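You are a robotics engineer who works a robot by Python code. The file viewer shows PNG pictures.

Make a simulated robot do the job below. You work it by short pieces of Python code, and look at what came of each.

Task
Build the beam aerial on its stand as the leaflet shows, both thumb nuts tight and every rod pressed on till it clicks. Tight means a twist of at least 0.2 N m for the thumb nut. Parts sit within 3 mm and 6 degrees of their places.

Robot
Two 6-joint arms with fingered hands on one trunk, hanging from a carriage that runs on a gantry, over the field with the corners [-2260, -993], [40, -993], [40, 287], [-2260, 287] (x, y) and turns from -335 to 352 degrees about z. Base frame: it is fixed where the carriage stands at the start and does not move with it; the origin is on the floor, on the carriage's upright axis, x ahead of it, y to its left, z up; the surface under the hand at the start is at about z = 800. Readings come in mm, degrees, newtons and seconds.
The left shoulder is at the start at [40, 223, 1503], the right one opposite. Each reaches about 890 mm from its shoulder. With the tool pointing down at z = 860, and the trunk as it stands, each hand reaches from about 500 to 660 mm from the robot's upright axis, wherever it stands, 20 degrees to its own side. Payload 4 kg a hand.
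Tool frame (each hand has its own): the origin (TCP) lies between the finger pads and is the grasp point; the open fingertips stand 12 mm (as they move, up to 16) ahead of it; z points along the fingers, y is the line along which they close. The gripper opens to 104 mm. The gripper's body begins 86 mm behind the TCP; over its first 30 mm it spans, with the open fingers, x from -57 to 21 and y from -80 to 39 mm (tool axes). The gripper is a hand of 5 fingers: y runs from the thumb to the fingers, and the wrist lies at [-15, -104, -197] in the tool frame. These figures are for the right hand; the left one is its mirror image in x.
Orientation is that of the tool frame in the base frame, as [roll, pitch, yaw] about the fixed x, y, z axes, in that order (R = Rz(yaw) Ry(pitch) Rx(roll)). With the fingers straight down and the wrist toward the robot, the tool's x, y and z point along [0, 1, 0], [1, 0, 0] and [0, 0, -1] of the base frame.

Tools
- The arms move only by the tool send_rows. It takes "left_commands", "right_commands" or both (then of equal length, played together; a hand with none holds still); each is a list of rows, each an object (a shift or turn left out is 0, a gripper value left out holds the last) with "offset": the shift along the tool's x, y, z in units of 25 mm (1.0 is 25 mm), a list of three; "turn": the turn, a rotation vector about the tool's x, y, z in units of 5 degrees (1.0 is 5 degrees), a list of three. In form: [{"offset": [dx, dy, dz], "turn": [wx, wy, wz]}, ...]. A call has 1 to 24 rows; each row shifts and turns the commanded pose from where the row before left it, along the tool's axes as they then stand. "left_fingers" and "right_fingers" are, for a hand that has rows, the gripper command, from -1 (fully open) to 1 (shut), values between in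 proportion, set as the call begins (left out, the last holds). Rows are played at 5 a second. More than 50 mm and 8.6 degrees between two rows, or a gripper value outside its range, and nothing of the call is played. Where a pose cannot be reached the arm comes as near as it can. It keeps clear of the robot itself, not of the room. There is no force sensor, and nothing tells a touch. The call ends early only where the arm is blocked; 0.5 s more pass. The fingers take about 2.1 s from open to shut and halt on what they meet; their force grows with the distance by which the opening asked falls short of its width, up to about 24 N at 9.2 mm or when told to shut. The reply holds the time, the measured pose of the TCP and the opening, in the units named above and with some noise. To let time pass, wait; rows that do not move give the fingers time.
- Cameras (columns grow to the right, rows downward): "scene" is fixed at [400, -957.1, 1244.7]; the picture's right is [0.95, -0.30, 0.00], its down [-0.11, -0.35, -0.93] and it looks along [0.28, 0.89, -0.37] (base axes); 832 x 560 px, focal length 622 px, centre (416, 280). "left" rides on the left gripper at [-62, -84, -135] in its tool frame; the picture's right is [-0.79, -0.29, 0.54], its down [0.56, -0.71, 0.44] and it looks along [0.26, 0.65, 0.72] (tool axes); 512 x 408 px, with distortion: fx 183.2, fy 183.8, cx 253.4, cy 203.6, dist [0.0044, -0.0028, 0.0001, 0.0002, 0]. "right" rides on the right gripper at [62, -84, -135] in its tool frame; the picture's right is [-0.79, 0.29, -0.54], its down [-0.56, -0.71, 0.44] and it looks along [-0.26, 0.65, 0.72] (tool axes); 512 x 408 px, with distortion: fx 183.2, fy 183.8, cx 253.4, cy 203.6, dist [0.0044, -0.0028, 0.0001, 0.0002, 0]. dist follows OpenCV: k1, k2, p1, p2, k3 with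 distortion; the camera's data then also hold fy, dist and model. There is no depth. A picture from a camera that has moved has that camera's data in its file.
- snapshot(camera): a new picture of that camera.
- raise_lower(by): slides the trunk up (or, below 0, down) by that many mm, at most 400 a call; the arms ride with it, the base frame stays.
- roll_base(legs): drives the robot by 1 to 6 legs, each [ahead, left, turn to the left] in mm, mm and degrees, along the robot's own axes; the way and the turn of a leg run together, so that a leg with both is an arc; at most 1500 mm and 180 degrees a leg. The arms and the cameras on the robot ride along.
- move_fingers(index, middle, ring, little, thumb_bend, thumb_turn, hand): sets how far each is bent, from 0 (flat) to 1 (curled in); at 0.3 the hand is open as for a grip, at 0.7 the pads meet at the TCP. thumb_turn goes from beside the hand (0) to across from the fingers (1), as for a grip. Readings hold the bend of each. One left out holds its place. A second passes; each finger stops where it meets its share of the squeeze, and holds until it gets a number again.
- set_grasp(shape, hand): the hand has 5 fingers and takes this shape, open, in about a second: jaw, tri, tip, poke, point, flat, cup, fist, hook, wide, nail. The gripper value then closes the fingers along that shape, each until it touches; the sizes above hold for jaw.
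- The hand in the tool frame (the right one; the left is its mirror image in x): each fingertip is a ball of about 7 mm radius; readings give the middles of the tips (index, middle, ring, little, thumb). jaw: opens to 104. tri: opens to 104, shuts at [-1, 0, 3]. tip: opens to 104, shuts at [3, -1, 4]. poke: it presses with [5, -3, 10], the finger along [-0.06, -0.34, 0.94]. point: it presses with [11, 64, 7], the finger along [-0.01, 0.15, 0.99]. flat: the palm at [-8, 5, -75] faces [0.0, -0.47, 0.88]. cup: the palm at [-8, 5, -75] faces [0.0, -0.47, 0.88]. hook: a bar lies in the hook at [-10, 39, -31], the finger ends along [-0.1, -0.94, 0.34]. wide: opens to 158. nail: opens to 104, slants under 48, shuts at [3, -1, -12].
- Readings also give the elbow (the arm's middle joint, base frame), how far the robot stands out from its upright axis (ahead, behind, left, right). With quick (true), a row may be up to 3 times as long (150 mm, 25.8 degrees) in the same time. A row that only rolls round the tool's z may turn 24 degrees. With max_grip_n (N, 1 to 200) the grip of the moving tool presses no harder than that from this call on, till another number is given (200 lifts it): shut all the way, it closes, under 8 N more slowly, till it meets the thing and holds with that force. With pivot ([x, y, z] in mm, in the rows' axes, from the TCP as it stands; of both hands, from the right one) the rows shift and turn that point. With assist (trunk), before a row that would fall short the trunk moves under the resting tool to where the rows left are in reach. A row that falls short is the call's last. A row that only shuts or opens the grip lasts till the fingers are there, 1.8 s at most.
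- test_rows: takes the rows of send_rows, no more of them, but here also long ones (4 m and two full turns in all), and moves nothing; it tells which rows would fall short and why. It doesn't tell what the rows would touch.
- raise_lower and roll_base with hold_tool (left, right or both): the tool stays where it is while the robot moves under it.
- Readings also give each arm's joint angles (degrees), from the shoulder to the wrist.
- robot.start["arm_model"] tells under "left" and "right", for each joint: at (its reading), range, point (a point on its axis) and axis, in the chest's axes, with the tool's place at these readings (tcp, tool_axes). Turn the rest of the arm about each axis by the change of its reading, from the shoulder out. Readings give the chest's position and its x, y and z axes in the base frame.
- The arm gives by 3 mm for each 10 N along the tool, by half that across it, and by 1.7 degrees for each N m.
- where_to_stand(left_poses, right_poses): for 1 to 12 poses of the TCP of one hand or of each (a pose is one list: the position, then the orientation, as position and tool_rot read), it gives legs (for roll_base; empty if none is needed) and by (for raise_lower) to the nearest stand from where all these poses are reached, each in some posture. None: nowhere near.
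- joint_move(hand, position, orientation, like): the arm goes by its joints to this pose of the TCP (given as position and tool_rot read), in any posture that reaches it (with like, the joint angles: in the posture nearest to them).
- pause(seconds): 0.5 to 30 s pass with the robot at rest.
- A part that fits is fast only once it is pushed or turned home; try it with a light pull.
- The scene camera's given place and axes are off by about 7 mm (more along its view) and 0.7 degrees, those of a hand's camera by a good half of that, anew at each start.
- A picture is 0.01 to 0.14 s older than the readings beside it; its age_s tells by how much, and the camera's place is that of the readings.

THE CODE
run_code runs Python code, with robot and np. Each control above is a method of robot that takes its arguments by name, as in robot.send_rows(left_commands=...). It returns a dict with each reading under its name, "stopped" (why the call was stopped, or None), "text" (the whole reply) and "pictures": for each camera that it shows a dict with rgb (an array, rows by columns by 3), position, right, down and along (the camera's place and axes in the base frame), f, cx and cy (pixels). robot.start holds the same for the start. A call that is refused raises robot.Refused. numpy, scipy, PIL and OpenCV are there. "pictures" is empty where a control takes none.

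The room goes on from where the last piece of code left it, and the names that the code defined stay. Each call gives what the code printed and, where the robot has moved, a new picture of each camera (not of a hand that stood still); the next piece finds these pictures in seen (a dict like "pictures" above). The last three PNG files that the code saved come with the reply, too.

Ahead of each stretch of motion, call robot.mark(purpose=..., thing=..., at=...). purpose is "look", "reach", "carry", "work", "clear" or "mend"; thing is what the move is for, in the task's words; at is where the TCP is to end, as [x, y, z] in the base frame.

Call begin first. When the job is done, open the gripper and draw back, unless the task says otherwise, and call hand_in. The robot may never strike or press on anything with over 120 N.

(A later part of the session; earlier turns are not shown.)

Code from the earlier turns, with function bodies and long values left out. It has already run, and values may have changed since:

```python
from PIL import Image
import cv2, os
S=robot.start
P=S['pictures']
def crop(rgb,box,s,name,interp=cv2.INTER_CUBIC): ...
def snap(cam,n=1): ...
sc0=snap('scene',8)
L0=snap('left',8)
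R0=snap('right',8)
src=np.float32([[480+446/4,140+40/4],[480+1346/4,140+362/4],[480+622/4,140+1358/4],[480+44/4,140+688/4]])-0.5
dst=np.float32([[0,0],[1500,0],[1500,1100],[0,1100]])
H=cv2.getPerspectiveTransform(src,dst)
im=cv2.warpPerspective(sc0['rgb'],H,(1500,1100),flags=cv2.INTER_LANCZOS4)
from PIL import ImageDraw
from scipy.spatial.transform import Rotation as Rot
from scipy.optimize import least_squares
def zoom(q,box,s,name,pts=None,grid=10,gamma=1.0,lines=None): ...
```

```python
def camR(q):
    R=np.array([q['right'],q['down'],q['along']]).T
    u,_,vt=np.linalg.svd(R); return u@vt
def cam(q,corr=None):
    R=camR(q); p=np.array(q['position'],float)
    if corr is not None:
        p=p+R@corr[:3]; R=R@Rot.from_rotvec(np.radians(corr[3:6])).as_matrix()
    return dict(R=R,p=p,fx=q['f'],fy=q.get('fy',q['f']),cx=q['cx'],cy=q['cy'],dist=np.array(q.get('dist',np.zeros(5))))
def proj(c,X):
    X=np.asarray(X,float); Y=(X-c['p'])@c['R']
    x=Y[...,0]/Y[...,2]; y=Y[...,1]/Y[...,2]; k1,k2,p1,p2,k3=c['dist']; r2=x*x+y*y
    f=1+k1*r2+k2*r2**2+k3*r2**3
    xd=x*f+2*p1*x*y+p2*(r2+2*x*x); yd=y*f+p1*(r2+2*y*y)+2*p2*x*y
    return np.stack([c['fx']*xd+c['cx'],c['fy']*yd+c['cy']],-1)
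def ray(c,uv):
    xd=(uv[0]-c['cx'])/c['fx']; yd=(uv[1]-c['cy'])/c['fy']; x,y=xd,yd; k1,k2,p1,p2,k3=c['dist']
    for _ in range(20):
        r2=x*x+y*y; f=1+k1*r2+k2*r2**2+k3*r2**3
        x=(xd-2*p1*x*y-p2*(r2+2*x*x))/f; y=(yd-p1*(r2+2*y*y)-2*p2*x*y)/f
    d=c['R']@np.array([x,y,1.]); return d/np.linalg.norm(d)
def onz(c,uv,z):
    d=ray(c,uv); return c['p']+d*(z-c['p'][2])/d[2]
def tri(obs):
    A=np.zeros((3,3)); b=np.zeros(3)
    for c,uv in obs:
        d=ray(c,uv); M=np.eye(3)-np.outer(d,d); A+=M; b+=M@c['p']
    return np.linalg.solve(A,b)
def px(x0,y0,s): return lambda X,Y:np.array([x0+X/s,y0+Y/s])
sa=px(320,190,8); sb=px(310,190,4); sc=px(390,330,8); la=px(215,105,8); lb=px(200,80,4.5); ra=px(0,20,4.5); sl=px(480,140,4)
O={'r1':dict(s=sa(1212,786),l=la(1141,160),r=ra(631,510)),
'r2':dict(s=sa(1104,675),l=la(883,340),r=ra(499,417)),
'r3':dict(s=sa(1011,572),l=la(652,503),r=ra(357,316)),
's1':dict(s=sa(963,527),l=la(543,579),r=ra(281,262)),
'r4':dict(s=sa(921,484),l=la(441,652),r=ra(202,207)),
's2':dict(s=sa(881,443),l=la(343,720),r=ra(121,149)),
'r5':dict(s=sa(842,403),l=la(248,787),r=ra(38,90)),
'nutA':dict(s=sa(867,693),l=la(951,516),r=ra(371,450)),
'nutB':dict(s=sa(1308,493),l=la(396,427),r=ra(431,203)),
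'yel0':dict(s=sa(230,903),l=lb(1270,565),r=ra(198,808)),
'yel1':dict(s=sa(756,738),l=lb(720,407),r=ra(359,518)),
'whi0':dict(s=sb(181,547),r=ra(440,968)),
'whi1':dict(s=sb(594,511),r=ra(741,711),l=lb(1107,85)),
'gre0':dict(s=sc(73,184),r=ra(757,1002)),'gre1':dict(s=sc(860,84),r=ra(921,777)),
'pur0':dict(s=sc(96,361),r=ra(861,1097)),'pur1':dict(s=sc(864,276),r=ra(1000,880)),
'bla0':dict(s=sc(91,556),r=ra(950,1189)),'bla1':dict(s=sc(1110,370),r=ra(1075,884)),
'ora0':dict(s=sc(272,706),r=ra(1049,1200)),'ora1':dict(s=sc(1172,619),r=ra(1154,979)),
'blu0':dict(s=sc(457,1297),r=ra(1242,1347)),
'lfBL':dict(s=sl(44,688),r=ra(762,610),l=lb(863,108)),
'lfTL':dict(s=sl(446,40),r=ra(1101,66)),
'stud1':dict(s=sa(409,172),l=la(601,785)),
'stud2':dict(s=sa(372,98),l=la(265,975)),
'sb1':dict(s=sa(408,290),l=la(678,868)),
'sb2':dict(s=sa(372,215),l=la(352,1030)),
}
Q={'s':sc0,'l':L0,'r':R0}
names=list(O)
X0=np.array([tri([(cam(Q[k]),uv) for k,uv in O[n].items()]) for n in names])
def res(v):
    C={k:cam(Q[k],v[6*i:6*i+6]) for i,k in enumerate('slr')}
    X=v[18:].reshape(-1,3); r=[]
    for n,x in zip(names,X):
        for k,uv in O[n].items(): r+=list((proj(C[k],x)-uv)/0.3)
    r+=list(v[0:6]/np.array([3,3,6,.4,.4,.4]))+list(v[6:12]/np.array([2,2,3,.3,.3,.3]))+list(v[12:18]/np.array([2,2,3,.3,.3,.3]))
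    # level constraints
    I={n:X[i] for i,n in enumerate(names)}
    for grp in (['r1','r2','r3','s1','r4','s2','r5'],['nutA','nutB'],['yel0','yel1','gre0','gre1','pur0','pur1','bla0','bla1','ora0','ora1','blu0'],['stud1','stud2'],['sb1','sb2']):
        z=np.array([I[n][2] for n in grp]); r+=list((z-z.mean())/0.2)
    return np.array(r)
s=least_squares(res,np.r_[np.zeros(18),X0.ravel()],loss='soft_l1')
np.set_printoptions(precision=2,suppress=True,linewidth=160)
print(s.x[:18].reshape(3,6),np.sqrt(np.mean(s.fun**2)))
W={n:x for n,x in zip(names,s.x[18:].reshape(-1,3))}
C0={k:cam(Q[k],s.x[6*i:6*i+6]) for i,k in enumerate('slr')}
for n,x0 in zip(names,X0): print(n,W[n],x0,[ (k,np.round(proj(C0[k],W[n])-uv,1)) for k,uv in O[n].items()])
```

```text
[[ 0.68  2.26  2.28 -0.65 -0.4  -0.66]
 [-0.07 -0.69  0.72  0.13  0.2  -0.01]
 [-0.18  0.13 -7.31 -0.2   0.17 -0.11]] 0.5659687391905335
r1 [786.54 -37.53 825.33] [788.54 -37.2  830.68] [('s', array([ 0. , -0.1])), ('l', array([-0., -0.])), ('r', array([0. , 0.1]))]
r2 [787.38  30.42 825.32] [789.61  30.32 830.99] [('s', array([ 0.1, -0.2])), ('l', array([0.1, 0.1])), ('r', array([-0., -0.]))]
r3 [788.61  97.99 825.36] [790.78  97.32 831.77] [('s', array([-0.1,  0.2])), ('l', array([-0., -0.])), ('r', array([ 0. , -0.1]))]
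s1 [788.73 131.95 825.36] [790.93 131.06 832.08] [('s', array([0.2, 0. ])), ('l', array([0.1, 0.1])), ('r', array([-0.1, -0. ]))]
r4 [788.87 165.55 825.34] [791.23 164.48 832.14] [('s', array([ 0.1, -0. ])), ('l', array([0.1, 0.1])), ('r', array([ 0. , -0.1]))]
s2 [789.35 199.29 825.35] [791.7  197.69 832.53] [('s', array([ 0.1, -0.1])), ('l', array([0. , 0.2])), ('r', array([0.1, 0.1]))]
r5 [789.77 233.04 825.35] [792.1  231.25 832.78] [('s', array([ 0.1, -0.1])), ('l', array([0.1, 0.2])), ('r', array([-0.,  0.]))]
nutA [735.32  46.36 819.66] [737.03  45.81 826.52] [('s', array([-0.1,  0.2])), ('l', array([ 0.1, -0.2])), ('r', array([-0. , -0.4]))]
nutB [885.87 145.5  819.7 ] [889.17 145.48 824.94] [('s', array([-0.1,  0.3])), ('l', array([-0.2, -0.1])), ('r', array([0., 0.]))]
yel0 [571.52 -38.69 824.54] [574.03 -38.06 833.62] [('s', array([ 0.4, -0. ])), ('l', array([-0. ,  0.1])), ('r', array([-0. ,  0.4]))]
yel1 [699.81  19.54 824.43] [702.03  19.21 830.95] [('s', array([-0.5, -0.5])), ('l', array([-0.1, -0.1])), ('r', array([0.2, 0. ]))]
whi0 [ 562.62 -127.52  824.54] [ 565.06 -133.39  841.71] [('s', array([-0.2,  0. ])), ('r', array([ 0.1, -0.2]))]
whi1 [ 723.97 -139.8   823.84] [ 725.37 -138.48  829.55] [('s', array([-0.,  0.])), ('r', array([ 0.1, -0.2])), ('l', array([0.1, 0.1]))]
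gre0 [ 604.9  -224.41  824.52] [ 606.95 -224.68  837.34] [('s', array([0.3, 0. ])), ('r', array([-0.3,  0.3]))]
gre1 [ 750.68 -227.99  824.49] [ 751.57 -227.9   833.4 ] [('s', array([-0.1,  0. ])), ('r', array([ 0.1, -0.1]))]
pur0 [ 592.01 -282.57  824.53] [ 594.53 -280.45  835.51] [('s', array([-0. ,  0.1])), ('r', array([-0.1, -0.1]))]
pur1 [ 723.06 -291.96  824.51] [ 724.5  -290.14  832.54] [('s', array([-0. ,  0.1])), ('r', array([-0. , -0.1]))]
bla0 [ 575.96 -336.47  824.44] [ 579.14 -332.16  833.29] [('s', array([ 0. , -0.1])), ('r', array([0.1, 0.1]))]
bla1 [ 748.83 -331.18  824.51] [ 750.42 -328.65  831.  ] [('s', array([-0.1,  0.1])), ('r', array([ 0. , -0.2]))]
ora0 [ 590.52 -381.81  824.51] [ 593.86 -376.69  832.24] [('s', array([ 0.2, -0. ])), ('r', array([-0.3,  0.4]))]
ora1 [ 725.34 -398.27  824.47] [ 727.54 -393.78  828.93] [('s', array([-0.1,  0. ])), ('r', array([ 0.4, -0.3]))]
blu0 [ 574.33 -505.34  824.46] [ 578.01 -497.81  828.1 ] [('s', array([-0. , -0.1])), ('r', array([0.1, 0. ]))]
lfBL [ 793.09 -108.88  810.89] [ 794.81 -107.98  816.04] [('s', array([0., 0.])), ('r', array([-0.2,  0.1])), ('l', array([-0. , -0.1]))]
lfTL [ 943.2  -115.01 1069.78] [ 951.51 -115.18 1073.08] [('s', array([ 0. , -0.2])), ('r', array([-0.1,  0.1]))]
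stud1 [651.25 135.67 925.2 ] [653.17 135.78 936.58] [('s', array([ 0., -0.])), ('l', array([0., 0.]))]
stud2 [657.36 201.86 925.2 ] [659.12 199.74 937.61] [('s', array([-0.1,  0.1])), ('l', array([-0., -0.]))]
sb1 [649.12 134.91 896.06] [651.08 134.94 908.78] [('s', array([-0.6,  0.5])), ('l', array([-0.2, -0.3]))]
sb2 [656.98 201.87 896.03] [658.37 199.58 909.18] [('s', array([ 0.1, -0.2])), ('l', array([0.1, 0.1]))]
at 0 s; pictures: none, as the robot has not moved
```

```python
AM=S['arm_model']
def fk(h,q,full=False):
    m=AM[h]; R=np.eye(3); t=np.zeros(3); pts=[]; axs=[]
    for i in range(7):
        p=np.array(m['point'][i]); a=np.array(m['axis'][i])
        pts.append(R@p+t); axs.append(R@a)
        if i==2: continue
        a=a/np.linalg.norm(a); Ri=Rot.from_rotvec(a*np.radians(q[i]-m['at'][i])).as_matrix()
        t=t+R@(p-Ri@p); R=R@Ri
    P=R@np.array(m['tcp'])+t; T=R@np.array(m['tool_axes']).T
    return (P,T,np.array(pts),np.array(axs)) if full else (P,T)
def Rz(a): return Rot.from_euler('z',a,degrees=True).as_matrix()
def Rdown(yaw): return Rot.from_euler('xyz',[180,0,90+yaw],degrees=True).as_matrix()
def ik(h,P,T,base,q0=None):
    # base=(x,y,heading,chest z)
    B=Rz(base[2]); p=B.T@(np.array(P)-np.array([base[0],base[1],base[3]])); Tt=B.T@T
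    m=AM[h]; q=np.array(m['at'] if q0 is None else q0,float); rg=np.array(m['range']); idx=[0,1,3,4,5,6]
    for it in range(60):
        Pc,Tc,pts,axs=fk(h,q,True)
        e=np.r_[p-Pc,200*Rot.from_matrix(Tt@Tc.T).as_rotvec()]
        if np.linalg.norm(e)<0.05: break
        J=np.array([np.r_[np.cross(axs[i],Pc-pts[i]),200*axs[i]] for i in idx]).T
        dq=np.linalg.solve(J.T@J+100*np.eye(6),J.T@e); dq*=min(1,0.3/np.abs(dq).max())
        q[idx]+=np.degrees(dq); q=np.clip(q,rg[:,0],rg[:,1])
    return q,np.linalg.norm(e)
def yawrange(h,P,base,step=10):
    q0,e=ik(h,P,Rdown(0),base)
    if e>0.5: return None
    out=[]
    for sg in (-1,1):
        q=q0; y=0
        while abs(y)<200:
            q2,e=ik(h,P,Rdown(y+sg*step),base,q)
            if e>0.5 or q2[3]<15 or np.abs(q2-q).max()>35: break
            y+=sg*step; q=q2
        out.append((y,np.round(q).astype(int).tolist()))
    return out
for h,bases in (('left',[(40,0,0),(40,-100,0),(40,100,0),(40,0,-30),(40,100,-30),(40,200,-30),(40,150,-60)]),('right',[(40,280,0),(40,170,0),(40,280,30),(40,170,30)])):
  for b in bases:
    for z in (1500,1400,1300):
        print(h,b,z,yawrange(h,[654,168,925],(*b,z)), [round(ik(h,p,Rdown(0),(*b,z))[1]) for p in ([789,165,820],[886,145,820])])
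c=C0['s']
for z in (828,):
    t=[onz(c,sc(*p),z) for p in [(760,1018),(908,932),(1022,1010),(876,1094)]]
    print(t,[np.linalg.norm(t[i]-t[(i+1)%4]) for i in range(4)])
    for k,p in ((0,(745,1167)),(3,(866,1255)),(2,(1008,1177))):
        d=ray(c,sc(*p)); s_=((t[k]-c['p'])[:2]@d[:2])/(d[:2]@d[:2]); print(c['p']+s_*d)
```

```text
left (40, 0, 0) 1500 [(-60, [42, -1, 0, 34, 36, -61, -73]), (60, [40, -16, 0, 18, -57, -59, 100])] [119, 194]
left (40, 0, 0) 1400 [(-90, [50, 0, 0, 38, 37, -88, -91]), (90, [48, -19, 0, 24, -48, -87, 114])] [61, 141]
left (40, 0, 0) 1300 [(-110, [58, -1, 0, 41, 36, -108, -100]), (110, [56, -19, 0, 28, -41, -107, 124])] [14, 97]
left (40, -100, 0) 1500 [(-50, [40, 8, 0, 37, 42, -60, -70]), (70, [41, -8, 0, 20, -50, -61, 100])] [117, 191]
left (40, -100, 0) 1400 [(-80, [48, 10, 0, 40, 43, -88, -89]), (100, [49, -10, 0, 26, -41, -89, 114])] [59, 137]
left (40, -100, 0) 1300 [(-110, [67, 8, 0, 21, 37, -105, -113]), (120, [57, -10, 0, 29, -35, -109, 124])] [13, 94]
left (40, 100, 0) 1500 [(-60, [43, -10, 0, 30, 28, -54, -67]), (40, [39, -22, 0, 17, -65, -51, 91])] [175, 209]
left (40, 100, 0) 1400 None [331, 155]
left (40, 100, 0) 1300 None [28, 111]
left (40, 0, -30) 1500 [(-120, [32, 29, 0, 38, 58, -91, -117]), (130, [41, 11, 0, 24, -9, -97, 152])] [40, 114]
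left (40, 0, -30) 1400 [(-140, [30, 31, 0, 61, 60, -114, -116]), (100, [23, 11, 0, 70, -22, -114, 119])] [0, 52]
left (40, 0, -30) 1300 [(-130, [25, 42, 0, 82, 79, -115, -91]), (60, [15, 14, 0, 100, -25, -111, 77])] [0, 0]
left (40, 100, -30) 1500 [(-130, [47, 18, 0, 19, 45, -88, -125]), (110, [43, 1, 0, 20, -23, -92, 145])] [96, 126]
left (40, 100, -30) 1400 [(-140, [35, 21, 0, 60, 51, -113, -111]), (100, [31, 0, 0, 59, -30, -113, 124])] [0, 65]
left (40, 100, -30) 1300 [(-120, [28, 30, 0, 86, 69, -111, -76]), (70, [26, -2, 0, 85, -41, -113, 85])] [0, 13]
left (40, 200, -30) 1500 [(-120, [49, 10, 0, 19, 44, -79, -111]), (80, [43, -9, 0, 16, -39, -82, 130])] [290, 150]
left (40, 200, -30) 1400 [(-160, [56, 6, 0, 24, 30, -107, -134]), (120, [54, -6, 0, 20, -19, -108, 156])] [1, 88]
left (40, 200, -30) 1300 [(-120, [36, 15, 0, 80, 54, -112, -75]), (80, [37, -11, 0, 65, -46, -115, 103])] [0, 38]
left (40, 150, -60) 1500 [(-200, [14, 36, 0, 56, 49, -110, -159]), (120, [10, 29, 0, 64, 21, -113, 167])] [0, 74]
left (40, 150, -60) 1400 [(-10, [-50, 65, 0, 115, 0, -55, 105]), (60, [-11, 34, 0, 104, 2, -112, 121])] [0, 0]
left (40, 150, -60) 1300 None [0, 0]
right (40, 280, 0) 1500 [(-50, [39, -19, 0, 17, -61, -55, 96]), (60, [41, -6, 0, 34, 31, -58, -69])] [126, 194]
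right (40, 280, 0) 1400 [(-20, [24, -22, 0, 65, -40, -60, 34]), (90, [49, -5, 0, 39, 33, -86, -88])] [67, 139]
right (40, 280, 0) 1300 None [19, 98]
right (40, 170, 0) 1500 None [210, 212]
right (40, 170, 0) 1400 None [364, 159]
right (40, 170, 0) 1300 None [41, 116]
right (40, 280, 30) 1500 [(-120, [42, 5, 0, 22, -16, -95, 149]), (130, [43, 22, 0, 24, 48, -91, -127])] [47, 110]
right (40, 280, 30) 1400 [(-100, [27, 4, 0, 65, -27, -114, 121]), (140, [32, 25, 0, 61, 55, -113, -113])] [0, 50]
right (40, 280, 30) 1300 [(-70, [22, 4, 0, 90, -36, -114, 84]), (120, [25, 37, 0, 87, 76, -109, -78])] [0, 1]
right (40, 170, 30) 1500 [(-90, [42, -6, 0, 19, -34, -86, 135]), (120, [41, 13, 0, 34, 47, -85, -108])] [235, 209]
right (40, 170, 30) 1400 [(-140, [55, -1, 0, 20, -6, -111, 170]), (170, [54, 8, 0, 27, 25, -112, -145])] [0, 69]
right (40, 170, 30) 1300 [(-70, [31, -9, 0, 76, -47, -111, 89]), (120, [33, 20, 0, 83, 59, -112, -75])] [0, 17]
[array([ 628.39, -470.96,  828.  ]), array([ 654.41, -459.93,  828.  ]), array([ 661.89, -479.15,  828.  ]), array([ 636.66, -489.17,  828.  ])] [np.float64(28.260370792603656), np.float64(20.617147985387493), np.float64(27.147031258798044), np.float64(19.99621129228018)]
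[ 627.69 -470.64  803.91]
[ 636.85 -489.26  802.44]
[ 661.91 -479.16  801.  ]
at 0 s; pictures: none, as the robot has not moved
```

```python
def pose(r,h):
    return np.array(r[h+'_position'],float),Rot.from_euler('xyz',r[h+'_tool_rot'],degrees=True).as_matrix()
def tips(r,h):
    p,R=pose(r,h); return p+np.array(r[h+'_fingertips'])@R.T
def ballring(c,X,rad=7,n=32):
    d=X-c['p']; d/=np.linalg.norm(d); a=np.cross(d,[0.3,0.2,1]); a/=np.linalg.norm(a); b=np.cross(d,a)
    t=np.linspace(0,2*np.pi,n); return proj(c,X+rad*(np.outer(np.cos(t),a)+np.outer(np.sin(t),b)))
T=np.r_[tips(S,'left'),tips(S,'right')]
zoom(sc0,(290,140,460,220),8,'a.png',lines=[ballring(C0['s'],x) for x in T],gamma=0.8)
zoom(L0,(190,160,310,340),7,'b.png',lines=[ballring(C0['l'],x) for x in T[:5]],gamma=0.7)
zoom(R0,(205,160,325,340),7,'c.png',lines=[ballring(C0['r'],x) for x in T[5:]],gamma=0.7)
for h,q in (('left',L0),('right',R0)):
    p,R=pose(S,h); print(R.T@(q['position']-p), (R.T@camR(q)).T)
```

```text
[ -59.44  -83.9  -136.5 ] [[-0.79 -0.29  0.54]
 [ 0.56 -0.71  0.43]
 [ 0.26  0.65  0.72]]
[  61.74  -82.53 -134.55] [[-0.79  0.29 -0.54]
 [-0.56 -0.71  0.44]
 [-0.26  0.65  0.72]]
at 0 s; pictures: a.png, b.png, c.png
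```

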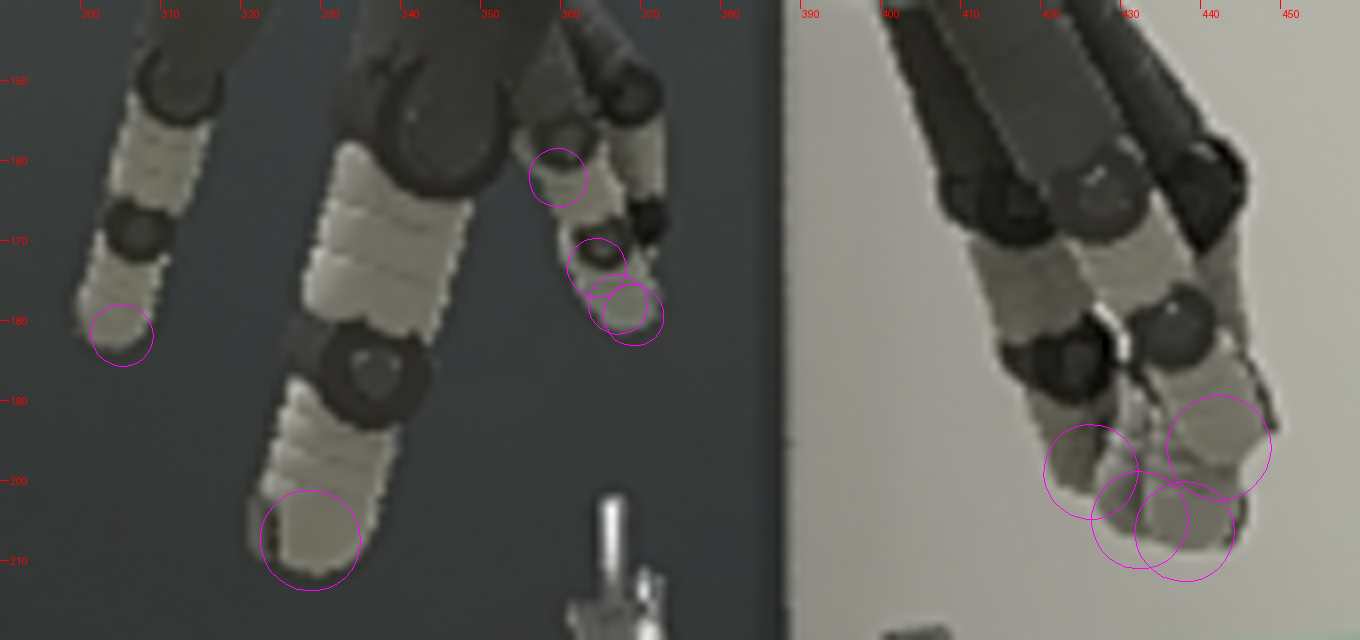

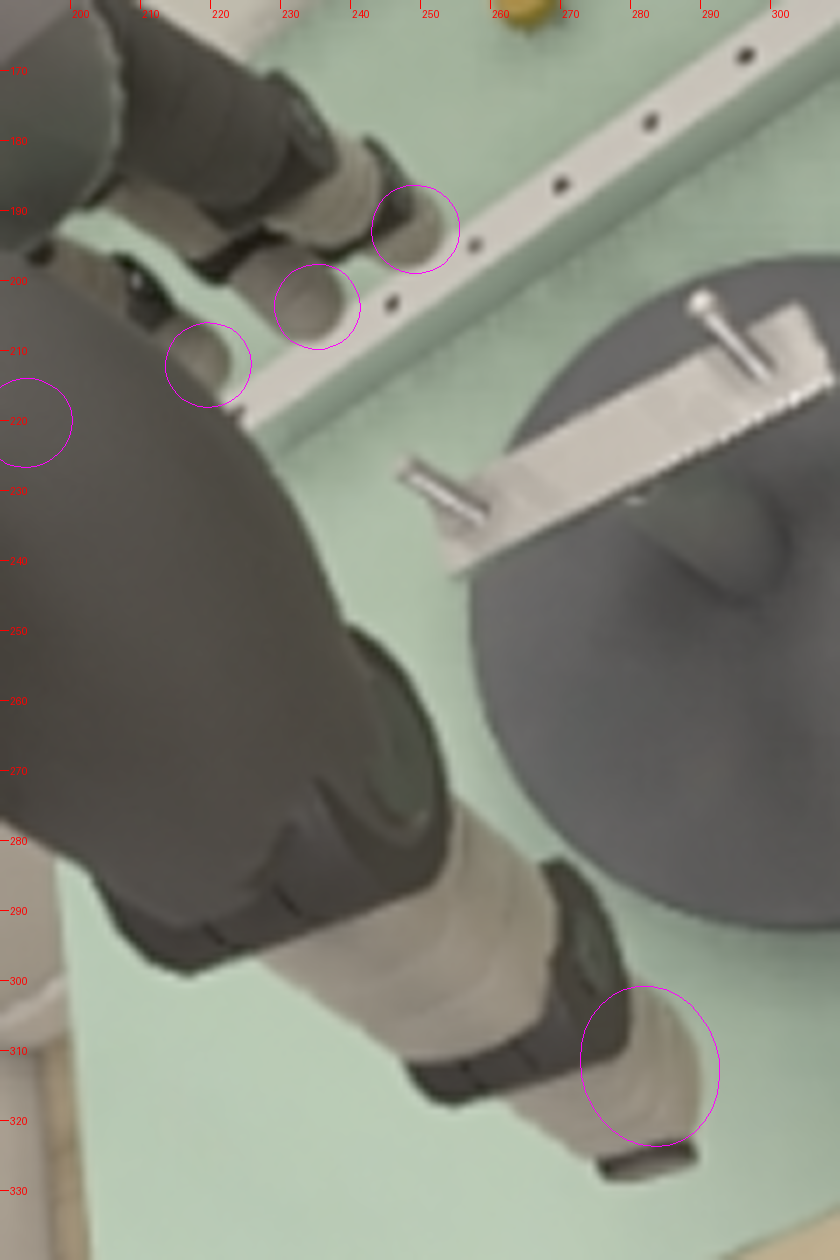

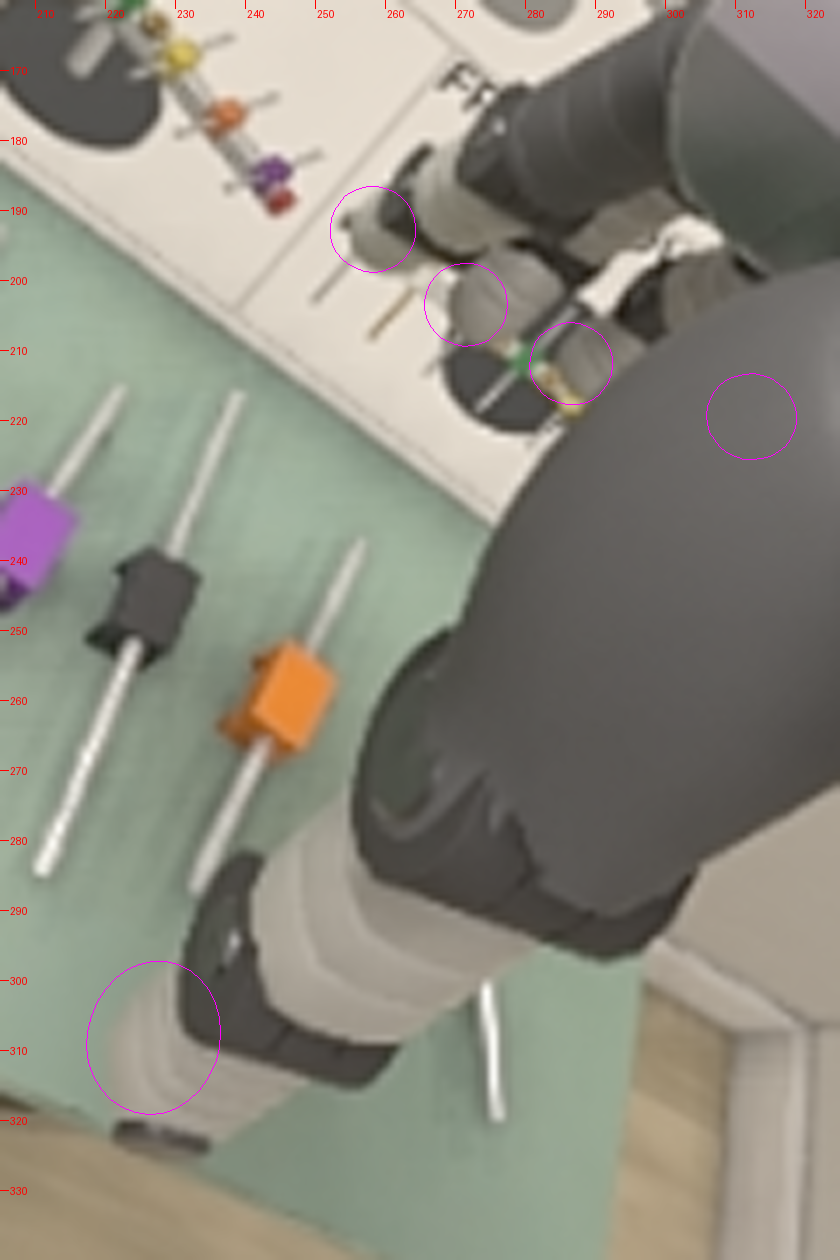

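```python
def marg(h,q):
    rg=np.array(AM[h]['range']); idx=[0,1,3,4,5,6]
    return np.minimum(q-rg[:,0],rg[:,1]-q)[idx].min()
def Rtilt(yaw,pitch): # pitch>0: fingers point forward (along own y)
    return Rdown(yaw)@Rot.from_euler('x',-pitch,degrees=True).as_matrix()
print(Rtilt(0,20)[:,2])
for hd in (-20,-25,-30,-35,-40):
  for y0 in (0,60,120):
    for z in (1350,1300,1260):
        b=(40,y0,hd,z)
        a=[ik('left',p,Rdown(y),b) for p,y in (([789,165,820],0),([886,145,818],0),([886,145,880],0),([735,46,818],0),([654,168,950],-5))]
        if max(e for q,e in a)>0.5: continue
        r=ik('right',[640,20,905],Rtilt(-5,0),b); r2=ik('right',[640,20,905],Rtilt(-5,20),b)
        yr=[yawrange('left',p,b) for p in ([651,135,930],[657,202,930])]
        print(b,[round(marg('left',q)) for q,e in a],[(y[0][0],y[1][0]) if y else None for y in yr],round(r[1]),round(marg('right',r[0])),round(r2[1]))
print(robot.where_to_stand(left_poses=[[789,165,820,180,0,90],[886,145,818,180,0,90],[735,46,818,180,0,90],[654,168,950,180,0,85],[654,168,930,180,0,0],[654,168,930,180,0,170]],right_poses=[[640,20,905,180,0,85]])['text'])
```

```text
[ 0.34 -0.   -0.94]
(40, 0, -25, 1260) [42, 9, 38, 26, 21] [(-110, 60), (-110, 60)] 646 0 668
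(40, 0, -30, 1260) [50, 35, 47, 32, 18] [(-120, 50), (0, 50)] 700 0 744
(40, 60, -30, 1260) [42, 29, 41, 25, 17] [(-120, 60), (-120, 50)] 645 0 684
(40, 120, -30, 1260) [34, 10, 35, 18, 15] [(-110, 60), (-120, 60)] 488 0 623
(40, 60, -35, 1300) [47, 28, 46, 31, 21] [(-130, 60), (-20, 60)] 688 0 728
(40, 60, -35, 1260) [47, 42, 48, 31, 17] [(-130, 50), (0, 40)] 703 0 757
(40, 120, -35, 1300) [40, 7, 40, 24, 22] [(-130, 60), (-130, 60)] 562 0 676
(40, 120, -35, 1260) [41, 34, 41, 24, 14] [(-120, 50), (-130, 50)] 625 0 684
(40, 60, -40, 1300) [54, 40, 53, 37, 17] [(-30, 50), None] 737 0 802
(40, 120, -40, 1300) [47, 33, 47, 30, 21] [(-130, 50), (-30, 50)] 684 0 727
(40, 120, -40, 1260) [45, 45, 48, 30, 17] [(-130, 40), (-10, 30)] 702 0 756
legs: None
by: None
at 0 s; pictures: scene
```

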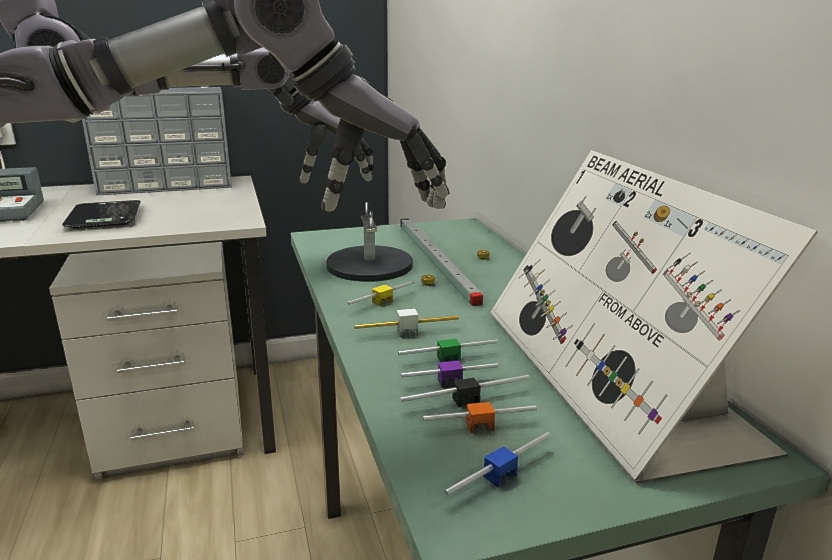

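```python
def Rside(yaw,t): # lean about the pinch axis
    return Rdown(yaw)@Rot.from_euler('y',t,degrees=True).as_matrix()
print(Rside(0,30)[:,2])
for hd in (5,0,-5,-10,-15):
  for y0 in (-50,0,50,100):
    for z in (1350,1300):
        b=(40,y0,hd,z)
        a=[ik('left',p,Rdown(y),b) for p,y in (([735,46,818],-20),)]
        r=[ik('right',[637,-20,905],Rside(-5,t),b) for t in (0,25,45)]
        if min(e for q,e in r)>0.5: continue
        yr=[yawrange('left',p,b) for p in ([651,135,930],[657,202,930])]
        print(b,[(round(e),round(marg('left',q))) for q,e in a],[(y[0][0],y[1][0]) if y else None for y in yr],[(round(e),round(marg('right',q))) for q,e in r])
c=C0['s']
print([onz(c,p,805) for p in [(291,233),(420,560),(476,218),(828,478)]])
```

```text
[ 0.    0.5  -0.87]
(40, -50, 5, 1350) [(20, 1)] [(-90, 30), (-90, 100)] [(120, 0), (34, 0), (0, 5)]
(40, -50, 5, 1300) [(0, 6)] [(-100, 20), (-90, 110)] [(149, 0), (60, 0), (0, 3)]
(40, 0, 5, 1350) [(29, 1)] [None, (-90, 90)] [(63, 0), (0, 3), (0, 12)]
(40, 0, 5, 1300) [(2, 2)] [None, (-100, 40)] [(88, 0), (0, 1), (0, 10)]
(40, 50, 5, 1350) [(47, 0)] [None, (-90, 0)] [(1, 0), (0, 10), (0, 19)]
(40, 50, 5, 1300) [(44, 0)] [None, (-100, 0)] [(23, 0), (0, 9), (0, 19)]
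(40, 100, 5, 1350) [(98, 0)] [None, None] [(0, 6), (0, 17), (0, 27)]
(40, 100, 5, 1300) [(104, 0)] [None, None] [(0, 4), (0, 17), (0, 27)]
(40, -50, 0, 1350) [(0, 11)] [(-110, 110), (-100, 110)] [(176, 0), (87, 0), (0, 1)]
(40, 0, 0, 1350) [(11, 1)] [(-110, 20), (-100, 110)] [(116, 0), (18, 0), (0, 7)]
(40, 0, 0, 1300) [(0, 5)] [(-120, 10), (-110, 120)] [(145, 0), (43, 0), (0, 5)]
(40, 50, 0, 1350) [(23, 1)] [None, (-100, 100)] [(53, 0), (0, 5), (0, 14)]
(40, 50, 0, 1300) [(0, 2)] [None, (-110, 30)] [(78, 0), (0, 3), (0, 13)]
(40, 100, 0, 1350) [(42, 0)] [None, (-100, 0)] [(0, 1), (0, 12), (0, 21)]
(40, 100, 0, 1300) [(39, 0)] [None, None] [(8, 0), (0, 11), (0, 21)]
(40, 0, -5, 1350) [(0, 10)] [(-120, 110), (-110, 120)] [(172, 0), (71, 0), (0, 2)]
(40, 0, -5, 1300) [(0, 9)] [(-120, 120), (-110, 120)] [(205, 0), (99, 0), (0, 0)]
(40, 50, -5, 1350) [(3, 7)] [(-120, 10), (-120, 110)] [(107, 0), (0, 0), (0, 9)]
(40, 50, -5, 1300) [(0, 5)] [(-130, 0), (-130, 120)] [(135, 0), (23, 0), (0, 7)]
(40, 100, -5, 1350) [(21, 1)] [None, (-120, 100)] [(39, 0), (0, 7), (0, 16)]
(40, 100, -5, 1300) [(0, 2)] [None, (-130, 20)] [(63, 0), (0, 5), (0, 15)]
(40, 50, -10, 1350) [(0, 10)] [(-130, 120), (-130, 130)] [(163, 0), (52, 0), (0, 4)]
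(40, 50, -10, 1300) [(0, 9)] [(-110, 100), (-110, 100)] [(195, 0), (78, 0), (0, 2)]
(40, 100, -10, 1350) [(1, 5)] [(-130, 10), (-130, 120)] [(93, 0), (0, 2), (0, 11)]
(40, 100, -10, 1300) [(0, 5)] [(-140, 0), (-110, 100)] [(120, 0), (0, 0), (0, 9)]
(40, 50, -15, 1350) [(0, 15)] [(-130, 120), (-120, 110)] [(223, 0), (107, 0), (0, 0)]
(40, 100, -15, 1350) [(0, 11)] [(-140, 120), (-150, 130)] [(150, 0), (30, 0), (0, 6)]
(40, 100, -15, 1300) [(0, 10)] [(-110, 90), (-110, 90)] [(180, 0), (56, 0), (0, 4)]
[array([528.86, 423.73, 805.  ]), array([ 530.02, -559.47,  805.  ]), array([983.55, 423.47, 805.  ]), array([ 975.41, -578.34,  805.  ])]
at 0 s; pictures: none, as the robot has not moved
```

```python
LOG=[S]
def log(r,show=('left','right')):
    LOG.append(r)
    s=f"t={r.get('clock')} stopped={r['stopped']} base={r.get('robot x, y, heading')} chest={r.get('chest position')}"
    for h in show:
        if h+'_position' in r: s+=f"\n {h}: p={r[h+'_position']} rot={r[h+'_tool_rot']} gap={r[h+'_finger_gap']} q={r[h+'_joint angles']}\n   tips={r[h+'_fingertips']} bend={r[h+'_bend']}"
    print(s); return r
def arc(dx,dy,th,head=0):
    d=Rz(-head)[:2,:2]@np.array([dx,dy]); t=np.radians(th)
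    if abs(t)<1e-6: return [float(d[0]),float(d[1]),0.]
    V=np.array([[np.sin(t),-(1-np.cos(t))],[1-np.cos(t),np.sin(t)]])/t
    a=np.linalg.solve(V,d); return [float(a[0]),float(a[1]),float(th)]
robot.mark(purpose='reach',thing='boom',at=[789,165,818])
leg=arc(37,60,-35); print(leg)
r=log(robot.roll_base(legs=[leg],hold_tool='left'))
print(r['text']); print(r['pictures'].keys())
```

```text
[17.516257620703577, 69.42351733905902, -35.0]
t=5.3 stopped=None base=[36.3, 60.8, -34.4] chest=[36.4, 59.1, 1502.8]
 left: p=[594.9, 180.1, 979.9] rot=[179.8, 0.3, 90.6] gap=103.8 q=[-14.9, 17.9, 0.0, 105.8, -8.6, -62.4, 46.2]
   tips=[[-11.2, 58.2, 2.2], [10.5, 59.4, 4.3], [30.6, 58.9, -0.2], [54.9, 55.1, -17.4], [0.0, -58.8, 2.3]] bend=[0.3, 0.3, 0.3, 0.3, 0.3, 0.98]
 right: p=[343.3, -495.6, 1055.6] rot=[179.9, -0.1, 55.7] gap=103.8 q=[15.5, 2.1, 0.0, 93.8, 2.0, -72.3, 0.2]
   tips=[[11.1, 58.4, 2.2], [-10.2, 59.0, 4.0], [-30.8, 58.7, 0.2], [-54.8, 54.9, -18.1], [0.4, -59.8, 1.4]] bend=[0.3, 0.3, 0.3, 0.3, 0.3, 0.98]
clock: 5.3
left_position: [594.9, 180.1, 979.9]
left_tool_rot: [179.8, 0.3, 90.6]
left_finger_gap: 103.8
left_shape: jaw
left_bend: [0.3, 0.3, 0.3, 0.3, 0.3, 0.98]
left_fingertips: [[-11.2, 58.2, 2.2], [10.5, 59.4, 4.3], [30.6, 58.9, -0.2], [54.9, 55.1, -17.4], [0.0, -58.8, 2.3]]
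left_joint angles: [-14.9, 17.9, 0.0, 105.8, -8.6, -62.4, 46.2]
left_elbow: [209.2, 337.5, 1179.6]
right_position: [343.3, -495.6, 1055.6]
right_tool_rot: [179.9, -0.1, 55.7]
right_finger_gap: 103.8
right_shape: jaw
right_bend: [0.3, 0.3, 0.3, 0.3, 0.3, 0.98]
right_fingertips: [[11.1, 58.4, 2.2], [-10.2, 59.0, 4.0], [-30.8, 58.7, 0.2], [-54.8, 54.9, -18.1], [0.4, -59.8, 1.4]]
right_joint angles: [15.5, 2.1, 0.0, 93.8, 2.0, -72.3, 0.2]
right_elbow: [35.2, -230.2, 1181.9]
trunk travel left (down, up): [-676.0, 124.0]
robot x, y, heading: [36.3, 60.8, -34.4]
stands out: [643.0, 94.0, 502.0, 346.0]
chest position: [36.4, 59.1, 1502.8]
chest axes: [[0.8253, -0.5648, -0.0001], [0.5648, 0.8253, -0.0003], [0.0002, 0.0002, 1.0]]
dict_keys([])
at 5 s; pictures: scene, right, left
```

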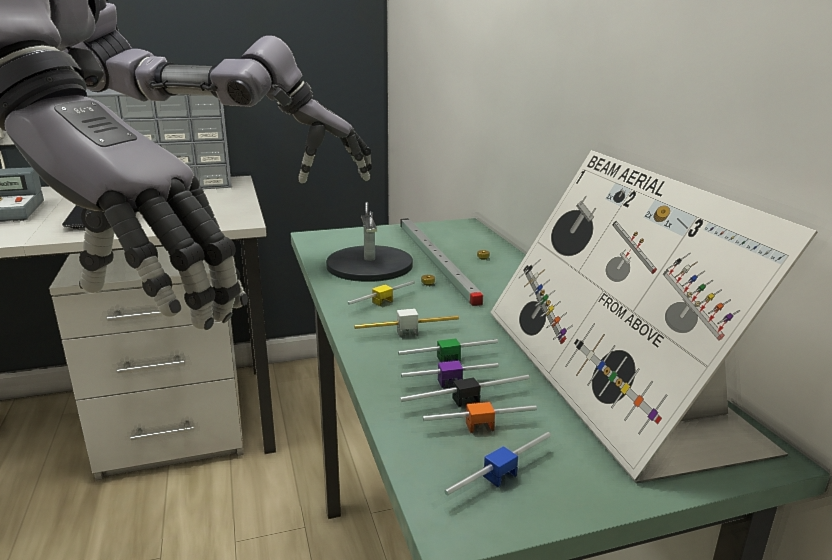

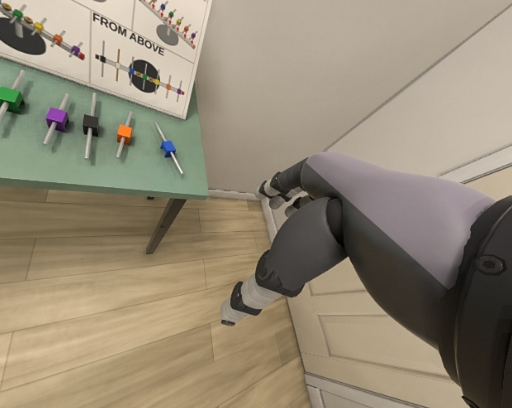

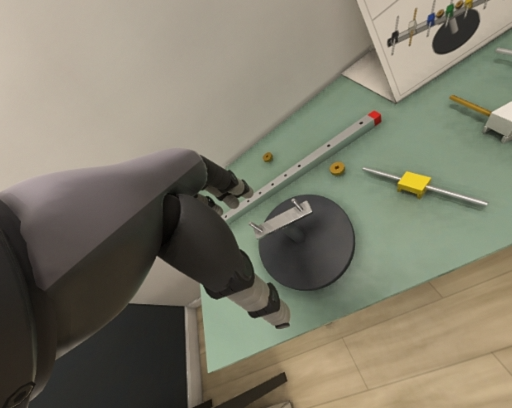

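```python
FR={}  # frames
def keep(name,cam_,n=4):
    q=snap(cam_,n); q['cam']=cam_; q['r']=LOG[-1]; FR[name]=q; return q
for n_,q,c_ in (('sc0',sc0,'scene'),('L0',L0,'left'),('R0',R0,'right')):
    q['cam']=c_; q['r']=S; FR[n_]=q
keep('L1','left'); keep('R1','right'); keep('sc1','scene')
def fkbase(r,h):
    P,T=fk(h,r[h+'_joint angles']); B=np.array(r['chest axes']).T
    return np.array(r['chest position'])+B@P,B@T
def cmp(r,h,q):
    p,R=pose(r,h); pf,Rf=fkbase(r,h)
    print(h,'read',p,'fk-read',pf-p,np.degrees(Rot.from_matrix(Rf@R.T).as_rotvec()),'cam in read',R.T@(q['position']-p),'cam in fk',Rf.T@(q['position']-pf), np.degrees(Rot.from_matrix(R.T@camR(q)).as_rotvec()), np.degrees(Rot.from_matrix(Rf.T@camR(q)).as_rotvec()))
cmp(S,'left',L0); cmp(r,'left',FR['L1']); cmp(r,'left',seen['left']);cmp(S,'right',R0); cmp(r,'right',FR['R1']); cmp(r,'right',seen['right'])
print(robot.snapshot(camera='left')['text'])
print(robot.test_rows(left_commands=[{'offset':[0,1,0]}])['text'])
```

```text
left read [596.6 173.4 981.5] fk-read [ 1.05  2.09 -0.29] [ 0.11 -0.03  0.03] cam in read [ -59.44  -83.9  -136.5 ] cam in fk [ -61.21  -84.9  -136.96] [ -35.09  -47.37 -140.79] [ -34.93  -47.37 -140.83]
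left read [594.9 180.1 979.9] fk-read [0.87 0.01 1.08] [ 0.24 -0.04 -0.02] cam in read [ -61.84  -83.37 -136.37] cam in fk [ -61.3   -84.12 -135.62] [ -35.3   -47.42 -140.69] [ -35.01  -47.46 -140.84]
left read [594.9 180.1 979.9] fk-read [0.87 0.01 1.08] [ 0.24 -0.04 -0.02] cam in read [ -61.84  -83.37 -136.37] cam in fk [ -61.3   -84.12 -135.62] [ -35.3   -47.42 -140.69] [ -35.01  -47.46 -140.84]
right read [ 566.8 -283.  1055.9] fk-read [ 0.4  -0.84  0.22] [-0.17 -0.09  0.02] cam in read [  61.74  -82.53 -134.55] cam in fk [  62.2   -82.69 -134.66] [-35.2   47.54 140.76] [-34.97  47.48 140.9 ]
right read [ 343.3 -495.6 1055.6] fk-read [0.83 0.18 0.36] [-0.05  0.16 -0.14] cam in read [  61.97  -83.52 -134.34] cam in fk [  60.84  -84.52 -133.96] [-35.25  47.29 140.8 ] [-35.06  47.49 140.7 ]
right read [ 343.3 -495.6 1055.6] fk-read [0.83 0.18 0.36] [-0.05  0.16 -0.14] cam in read [  61.97  -83.52 -134.34] cam in fk [  60.84  -84.52 -133.96] [-35.25  47.29 140.8 ] [-35.06  47.49 140.7 ]
taken
every row is in reach
left fingertips at the last pose, as now bent (base frame): [[679.0, 170.0, 978.0], [680.0, 191.0, 977.0], [679.0, 212.0, 981.0], [675.0, 236.0, 999.0], [562.0, 180.0, 979.0]]
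at 5 s; pictures: scene
```

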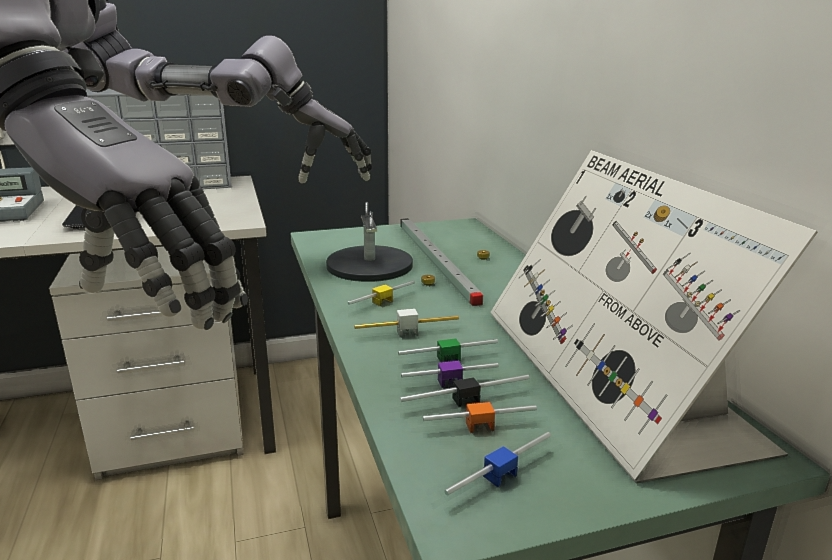

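```python
CMD={}
def cmdpose(h):
    # commanded pose as test_rows reports it (fingertips after a null row), refined with the readings
    return CMD[h]
def gv(gap): return float(np.clip(1-2*gap/104.,-1,1))
def mkrows(p,R,poses):
    rows=[]
    for p2,R2 in poses:
        rows.append({'offset':[float(x) for x in R.T@(p2-p)/25],'turn':[float(x) for x in np.degrees(Rot.from_matrix(R.T@R2).as_rotvec())/5]})
        p,R=p2,R2
    return rows
def path(p,R,wps,v=35,w=7.5,n=None,ease=True,blend=0):
    # wps: list of (p,R or None); flowing path sampled in rows
    P=[np.array(p,float)]; Rs=[R]
    for a,b in wps: P.append(np.array(a,float)); Rs.append(Rs[-1] if b is None else b)
    dP=[];dR=[]
    for i in range(len(P)-1):
        rv=Rot.from_matrix(Rs[i].T@Rs[i+1]).as_rotvec()
        c=max(np.linalg.norm(P[i+1]-P[i])/v,np.degrees(np.linalg.norm(rv))/w,1e-3); m=max(2,int(np.ceil(c*20)))
        for t in np.arange(m)/m:
            dP.append(P[i]+(P[i+1]-P[i])*t); dR.append(Rs[i]@Rot.from_rotvec(rv*t).as_matrix())
    dP.append(P[-1]); dR.append(Rs[-1]); dP=np.array(dP)
    if blend>0 and len(dP)>8:
        k=int(blend*20); out=dP.copy()
        for i in range(len(dP)):
            kk=min(k,i,len(dP)-1-i); out[i]=dP[i-kk:i+kk+1].mean(0)
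        dP=out
    ds=[max(np.linalg.norm(dP[i+1]-dP[i])/v,np.degrees(Rot.from_matrix(dR[i].T@dR[i+1]).magnitude())/w,1e-9) for i in range(len(dP)-1)]
    s=np.r_[0,np.cumsum(ds)]; L=s[-1]
    if n is None: n=max(1,int(np.ceil(L+(1.2 if ease and L>1 else 0))))
    wt=np.ones(n)
    if ease and n>=3:
        wt[0]=0.55; wt[-1]=0.4
        if n>=6: wt[-1]=0.3; wt[-2]=0.75
    u=np.cumsum(wt)/wt.sum()*L; out=[]
    for x in u:
        i=min(np.searchsorted(s,x,side='right')-1,len(s)-2); t=np.clip((x-s[i])/(s[i+1]-s[i]),0,1)
        out.append((dP[i]+(dP[i+1]-dP[i])*t,dR[i]@Rot.from_rotvec(t*Rot.from_matrix(dR[i].T@dR[i+1]).as_rotvec()).as_matrix()))
    out[-1]=(P[-1],Rs[-1]); return out
def play(left=None,right=None,lf=None,rf=None,test=True,show=None,**kw):
    ps={'left':left,'right':right}; ps={h:list(v) for h,v in ps.items() if v is not None}
    n=max(len(v) for v in ps.values())
    for h in ps: ps[h]+= [ps[h][-1]]*(n-len(ps[h]))
    for k in range(0,n,24):
        a={}
        for h,v in ps.items(): a[h+'_commands']=mkrows(*CMD[h],v[k:k+24])
        if test:
            t=robot.test_rows(**a)['text']
            if 'every row is in reach' not in t: print('NOT PLAYED:',t); return None
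        if k==0:
            if lf is not None: a['left_fingers']=lf
            if rf is not None: a['right_fingers']=rf
        r=robot.send_rows(**a,**kw)
        for h,v in ps.items(): CMD[h]=v[k:k+24][-1]
        if r['stopped'] or k+24>=n:
            log(r,show if show is not None else tuple(ps))
            for h in ps:
                p,R=pose(r,h); print('   read-cmd',h,p-CMD[h][0],np.degrees(Rot.from_matrix(R@CMD[h][1].T).as_rotvec()))
            if r['stopped']: print(r['text']); return r
    return r
def go(h,wps,g=None,v=35,w=7.5,n=None,blend=0,ease=True,**kw):
    ps=path(*CMD[h],wps,v=v,w=w,n=n,blend=blend,ease=ease)
    return play(**{h:ps,h[0]+'f':g},**kw)
def hold(h,n=1): return [CMD[h]]*n
def estpose(r,h):
    p,R=pose(r,h); pf,Rf=fkbase(r,h)
    return (p+pf)/2, Rot.from_matrix([R,Rf,Rf]).mean().as_matrix()
base=(36.4,59.5,-34.4)
for z in (1400,1380,1360,1320,1300):
    print(z,[(round(e),round(marg('left',q))) for q,e in [ik('left',p,Rdown(0),(*base,z)) for p in ([789,165,812],[654,168,960],[886,145,812])]])
r=log(robot.set_grasp(shape='tri',hand='left'),('left',))
a,b=estpose(LOG[-2],'left'),estpose(r,'left')
CMD['left']=((a[0]+b[0])/2,Rot.from_matrix([a[1],b[1]]).mean().as_matrix()); print(CMD['left'])
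r=go('left',[([788,165.5,985],Rdown(-0.7))],g=gv(46),v=30)
```

```text
1400 [(0, 41), (0, 34), (54, 17)]
1380 [(0, 42), (0, 31), (42, 17)]
1360 [(0, 43), (0, 29), (31, 17)]
1320 [(0, 45), (0, 24), (10, 17)]
1300 [(0, 46), (0, 22), (0, 16)]
t=6.2 stopped=None base=[36.3, 60.8, -34.4] chest=[36.6, 59.3, 1502.8]
 left: p=[595.4, 180.3, 980.1] rot=[179.8, 0.3, 90.6] gap=103.9 q=[-14.8, 17.8, 0.0, 105.8, -8.6, -62.4, 46.2]
   tips=[[-11.2, 58.2, 2.2], [10.5, 59.4, 4.3], [25.7, -7.6, -50.2], [42.4, -10.4, -57.5], [0.0, -58.8, 2.3]] bend=[0.3, 0.3, 0.93, 0.93, 0.3, 0.98]
(array([595.59, 179.98, 980.6 ]), array([[-0.01,  1.  ,  0.  ],
       [ 1.  ,  0.01, -0.  ],
       [-0.  ,  0.  , -1.  ]]))
t=8.2 stopped=None base=[36.3, 60.8, -34.4] chest=[36.7, 59.3, 1502.8]
 left: p=[788.1, 166.3, 984.6] rot=[-179.9, -0.3, 89.7] gap=46.0 q=[18.9, 21.7, 0.0, 65.8, 1.8, -53.6, 31.9]
   tips=[[-7.5, 29.9, 4.0], [10.4, 29.9, 3.2], [25.4, -6.9, -54.5], [42.2, -9.5, -60.9], [0.0, -30.5, 3.1]] bend=[0.52, 0.52, 0.95, 0.96, 0.52, 1.0]
   read-cmd left [ 0.1  0.8 -0.4] [0.3 0.1 0.4]
at 8 s; pictures: scene, left
```

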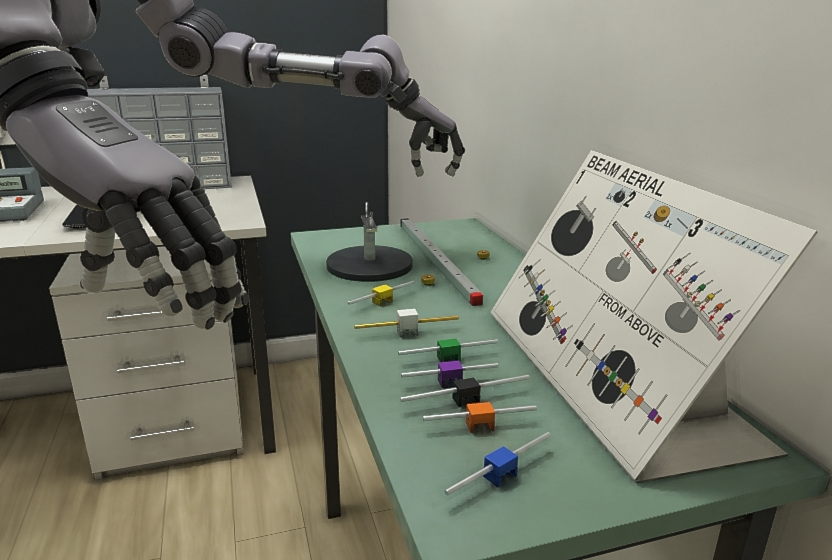

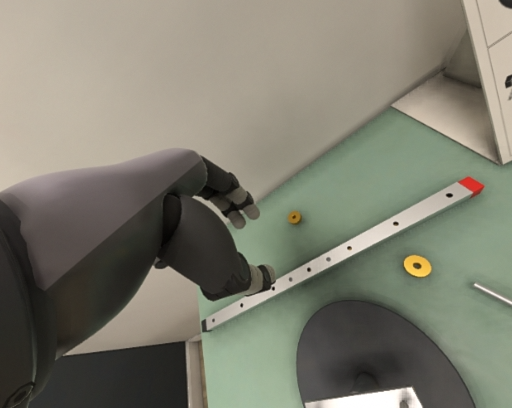

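```python
keep('L2','left'); keep('sc2','scene'); cmp(r,'left',FR['L2'])
z0=np.mean([x['chest position'][2] for x in LOG])
r=log(robot.raise_lower(by=-115))
keep('L3','left'); keep('sc3','scene'); keep('R3','right'); cmp(r,'left',FR['L3'])
zoom(FR['L2'],(195,160,495,408),5,'a.png',grid=20)
zoom(FR['L3'],(195,160,512,408),5,'b.png',grid=20)
```

```text
left read [788.1 166.3 984.6] fk-read [ 0.36 -0.62 -0.04] [-0.13 -0.06 -0.13] cam in read [ -62.43  -84.21 -135.48] cam in fk [ -62.32  -84.29 -135.47] [ -34.82  -47.59 -140.63] [ -35.03  -47.44 -140.7 ]
t=10.2 stopped=None base=[36.3, 60.8, -34.4] chest=[37.0, 60.2, 1389.1]
 left: p=[787.9, 165.8, 869.4] rot=[179.9, -0.2, 89.6] gap=46.2 q=[18.8, 21.7, 0.0, 65.9, 1.6, -53.5, 32.0]
   tips=[[-7.5, 29.9, 4.0], [10.4, 29.9, 3.2], [25.4, -6.9, -54.5], [42.2, -9.5, -60.9], [0.0, -30.5, 3.1]] bend=[0.52, 0.52, 0.95, 0.96, 0.52, 1.0]
 right: p=[345.0, -495.5, 942.1] rot=[179.9, -0.1, 55.7] gap=103.8 q=[15.5, 2.1, 0.0, 93.7, 2.1, -72.2, 0.2]
   tips=[[11.1, 58.4, 2.2], [-10.2, 59.0, 4.0], [-30.8, 58.7, 0.2], [-54.8, 54.9, -18.1], [0.4, -59.8, 1.4]] bend=[0.3, 0.3, 0.3, 0.3, 0.3, 0.98]
left read [787.9 165.8 869.4] fk-read [0.92 1.13 1.65] [ 0.06 -0.03 -0.03] cam in read [ -60.71  -84.54 -137.36] cam in fk [ -61.75  -85.36 -135.82] [ -35.19  -47.35 -140.79] [ -35.12  -47.34 -140.85]
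at 10 s; pictures: scene, right, left, a.png, b.png
```

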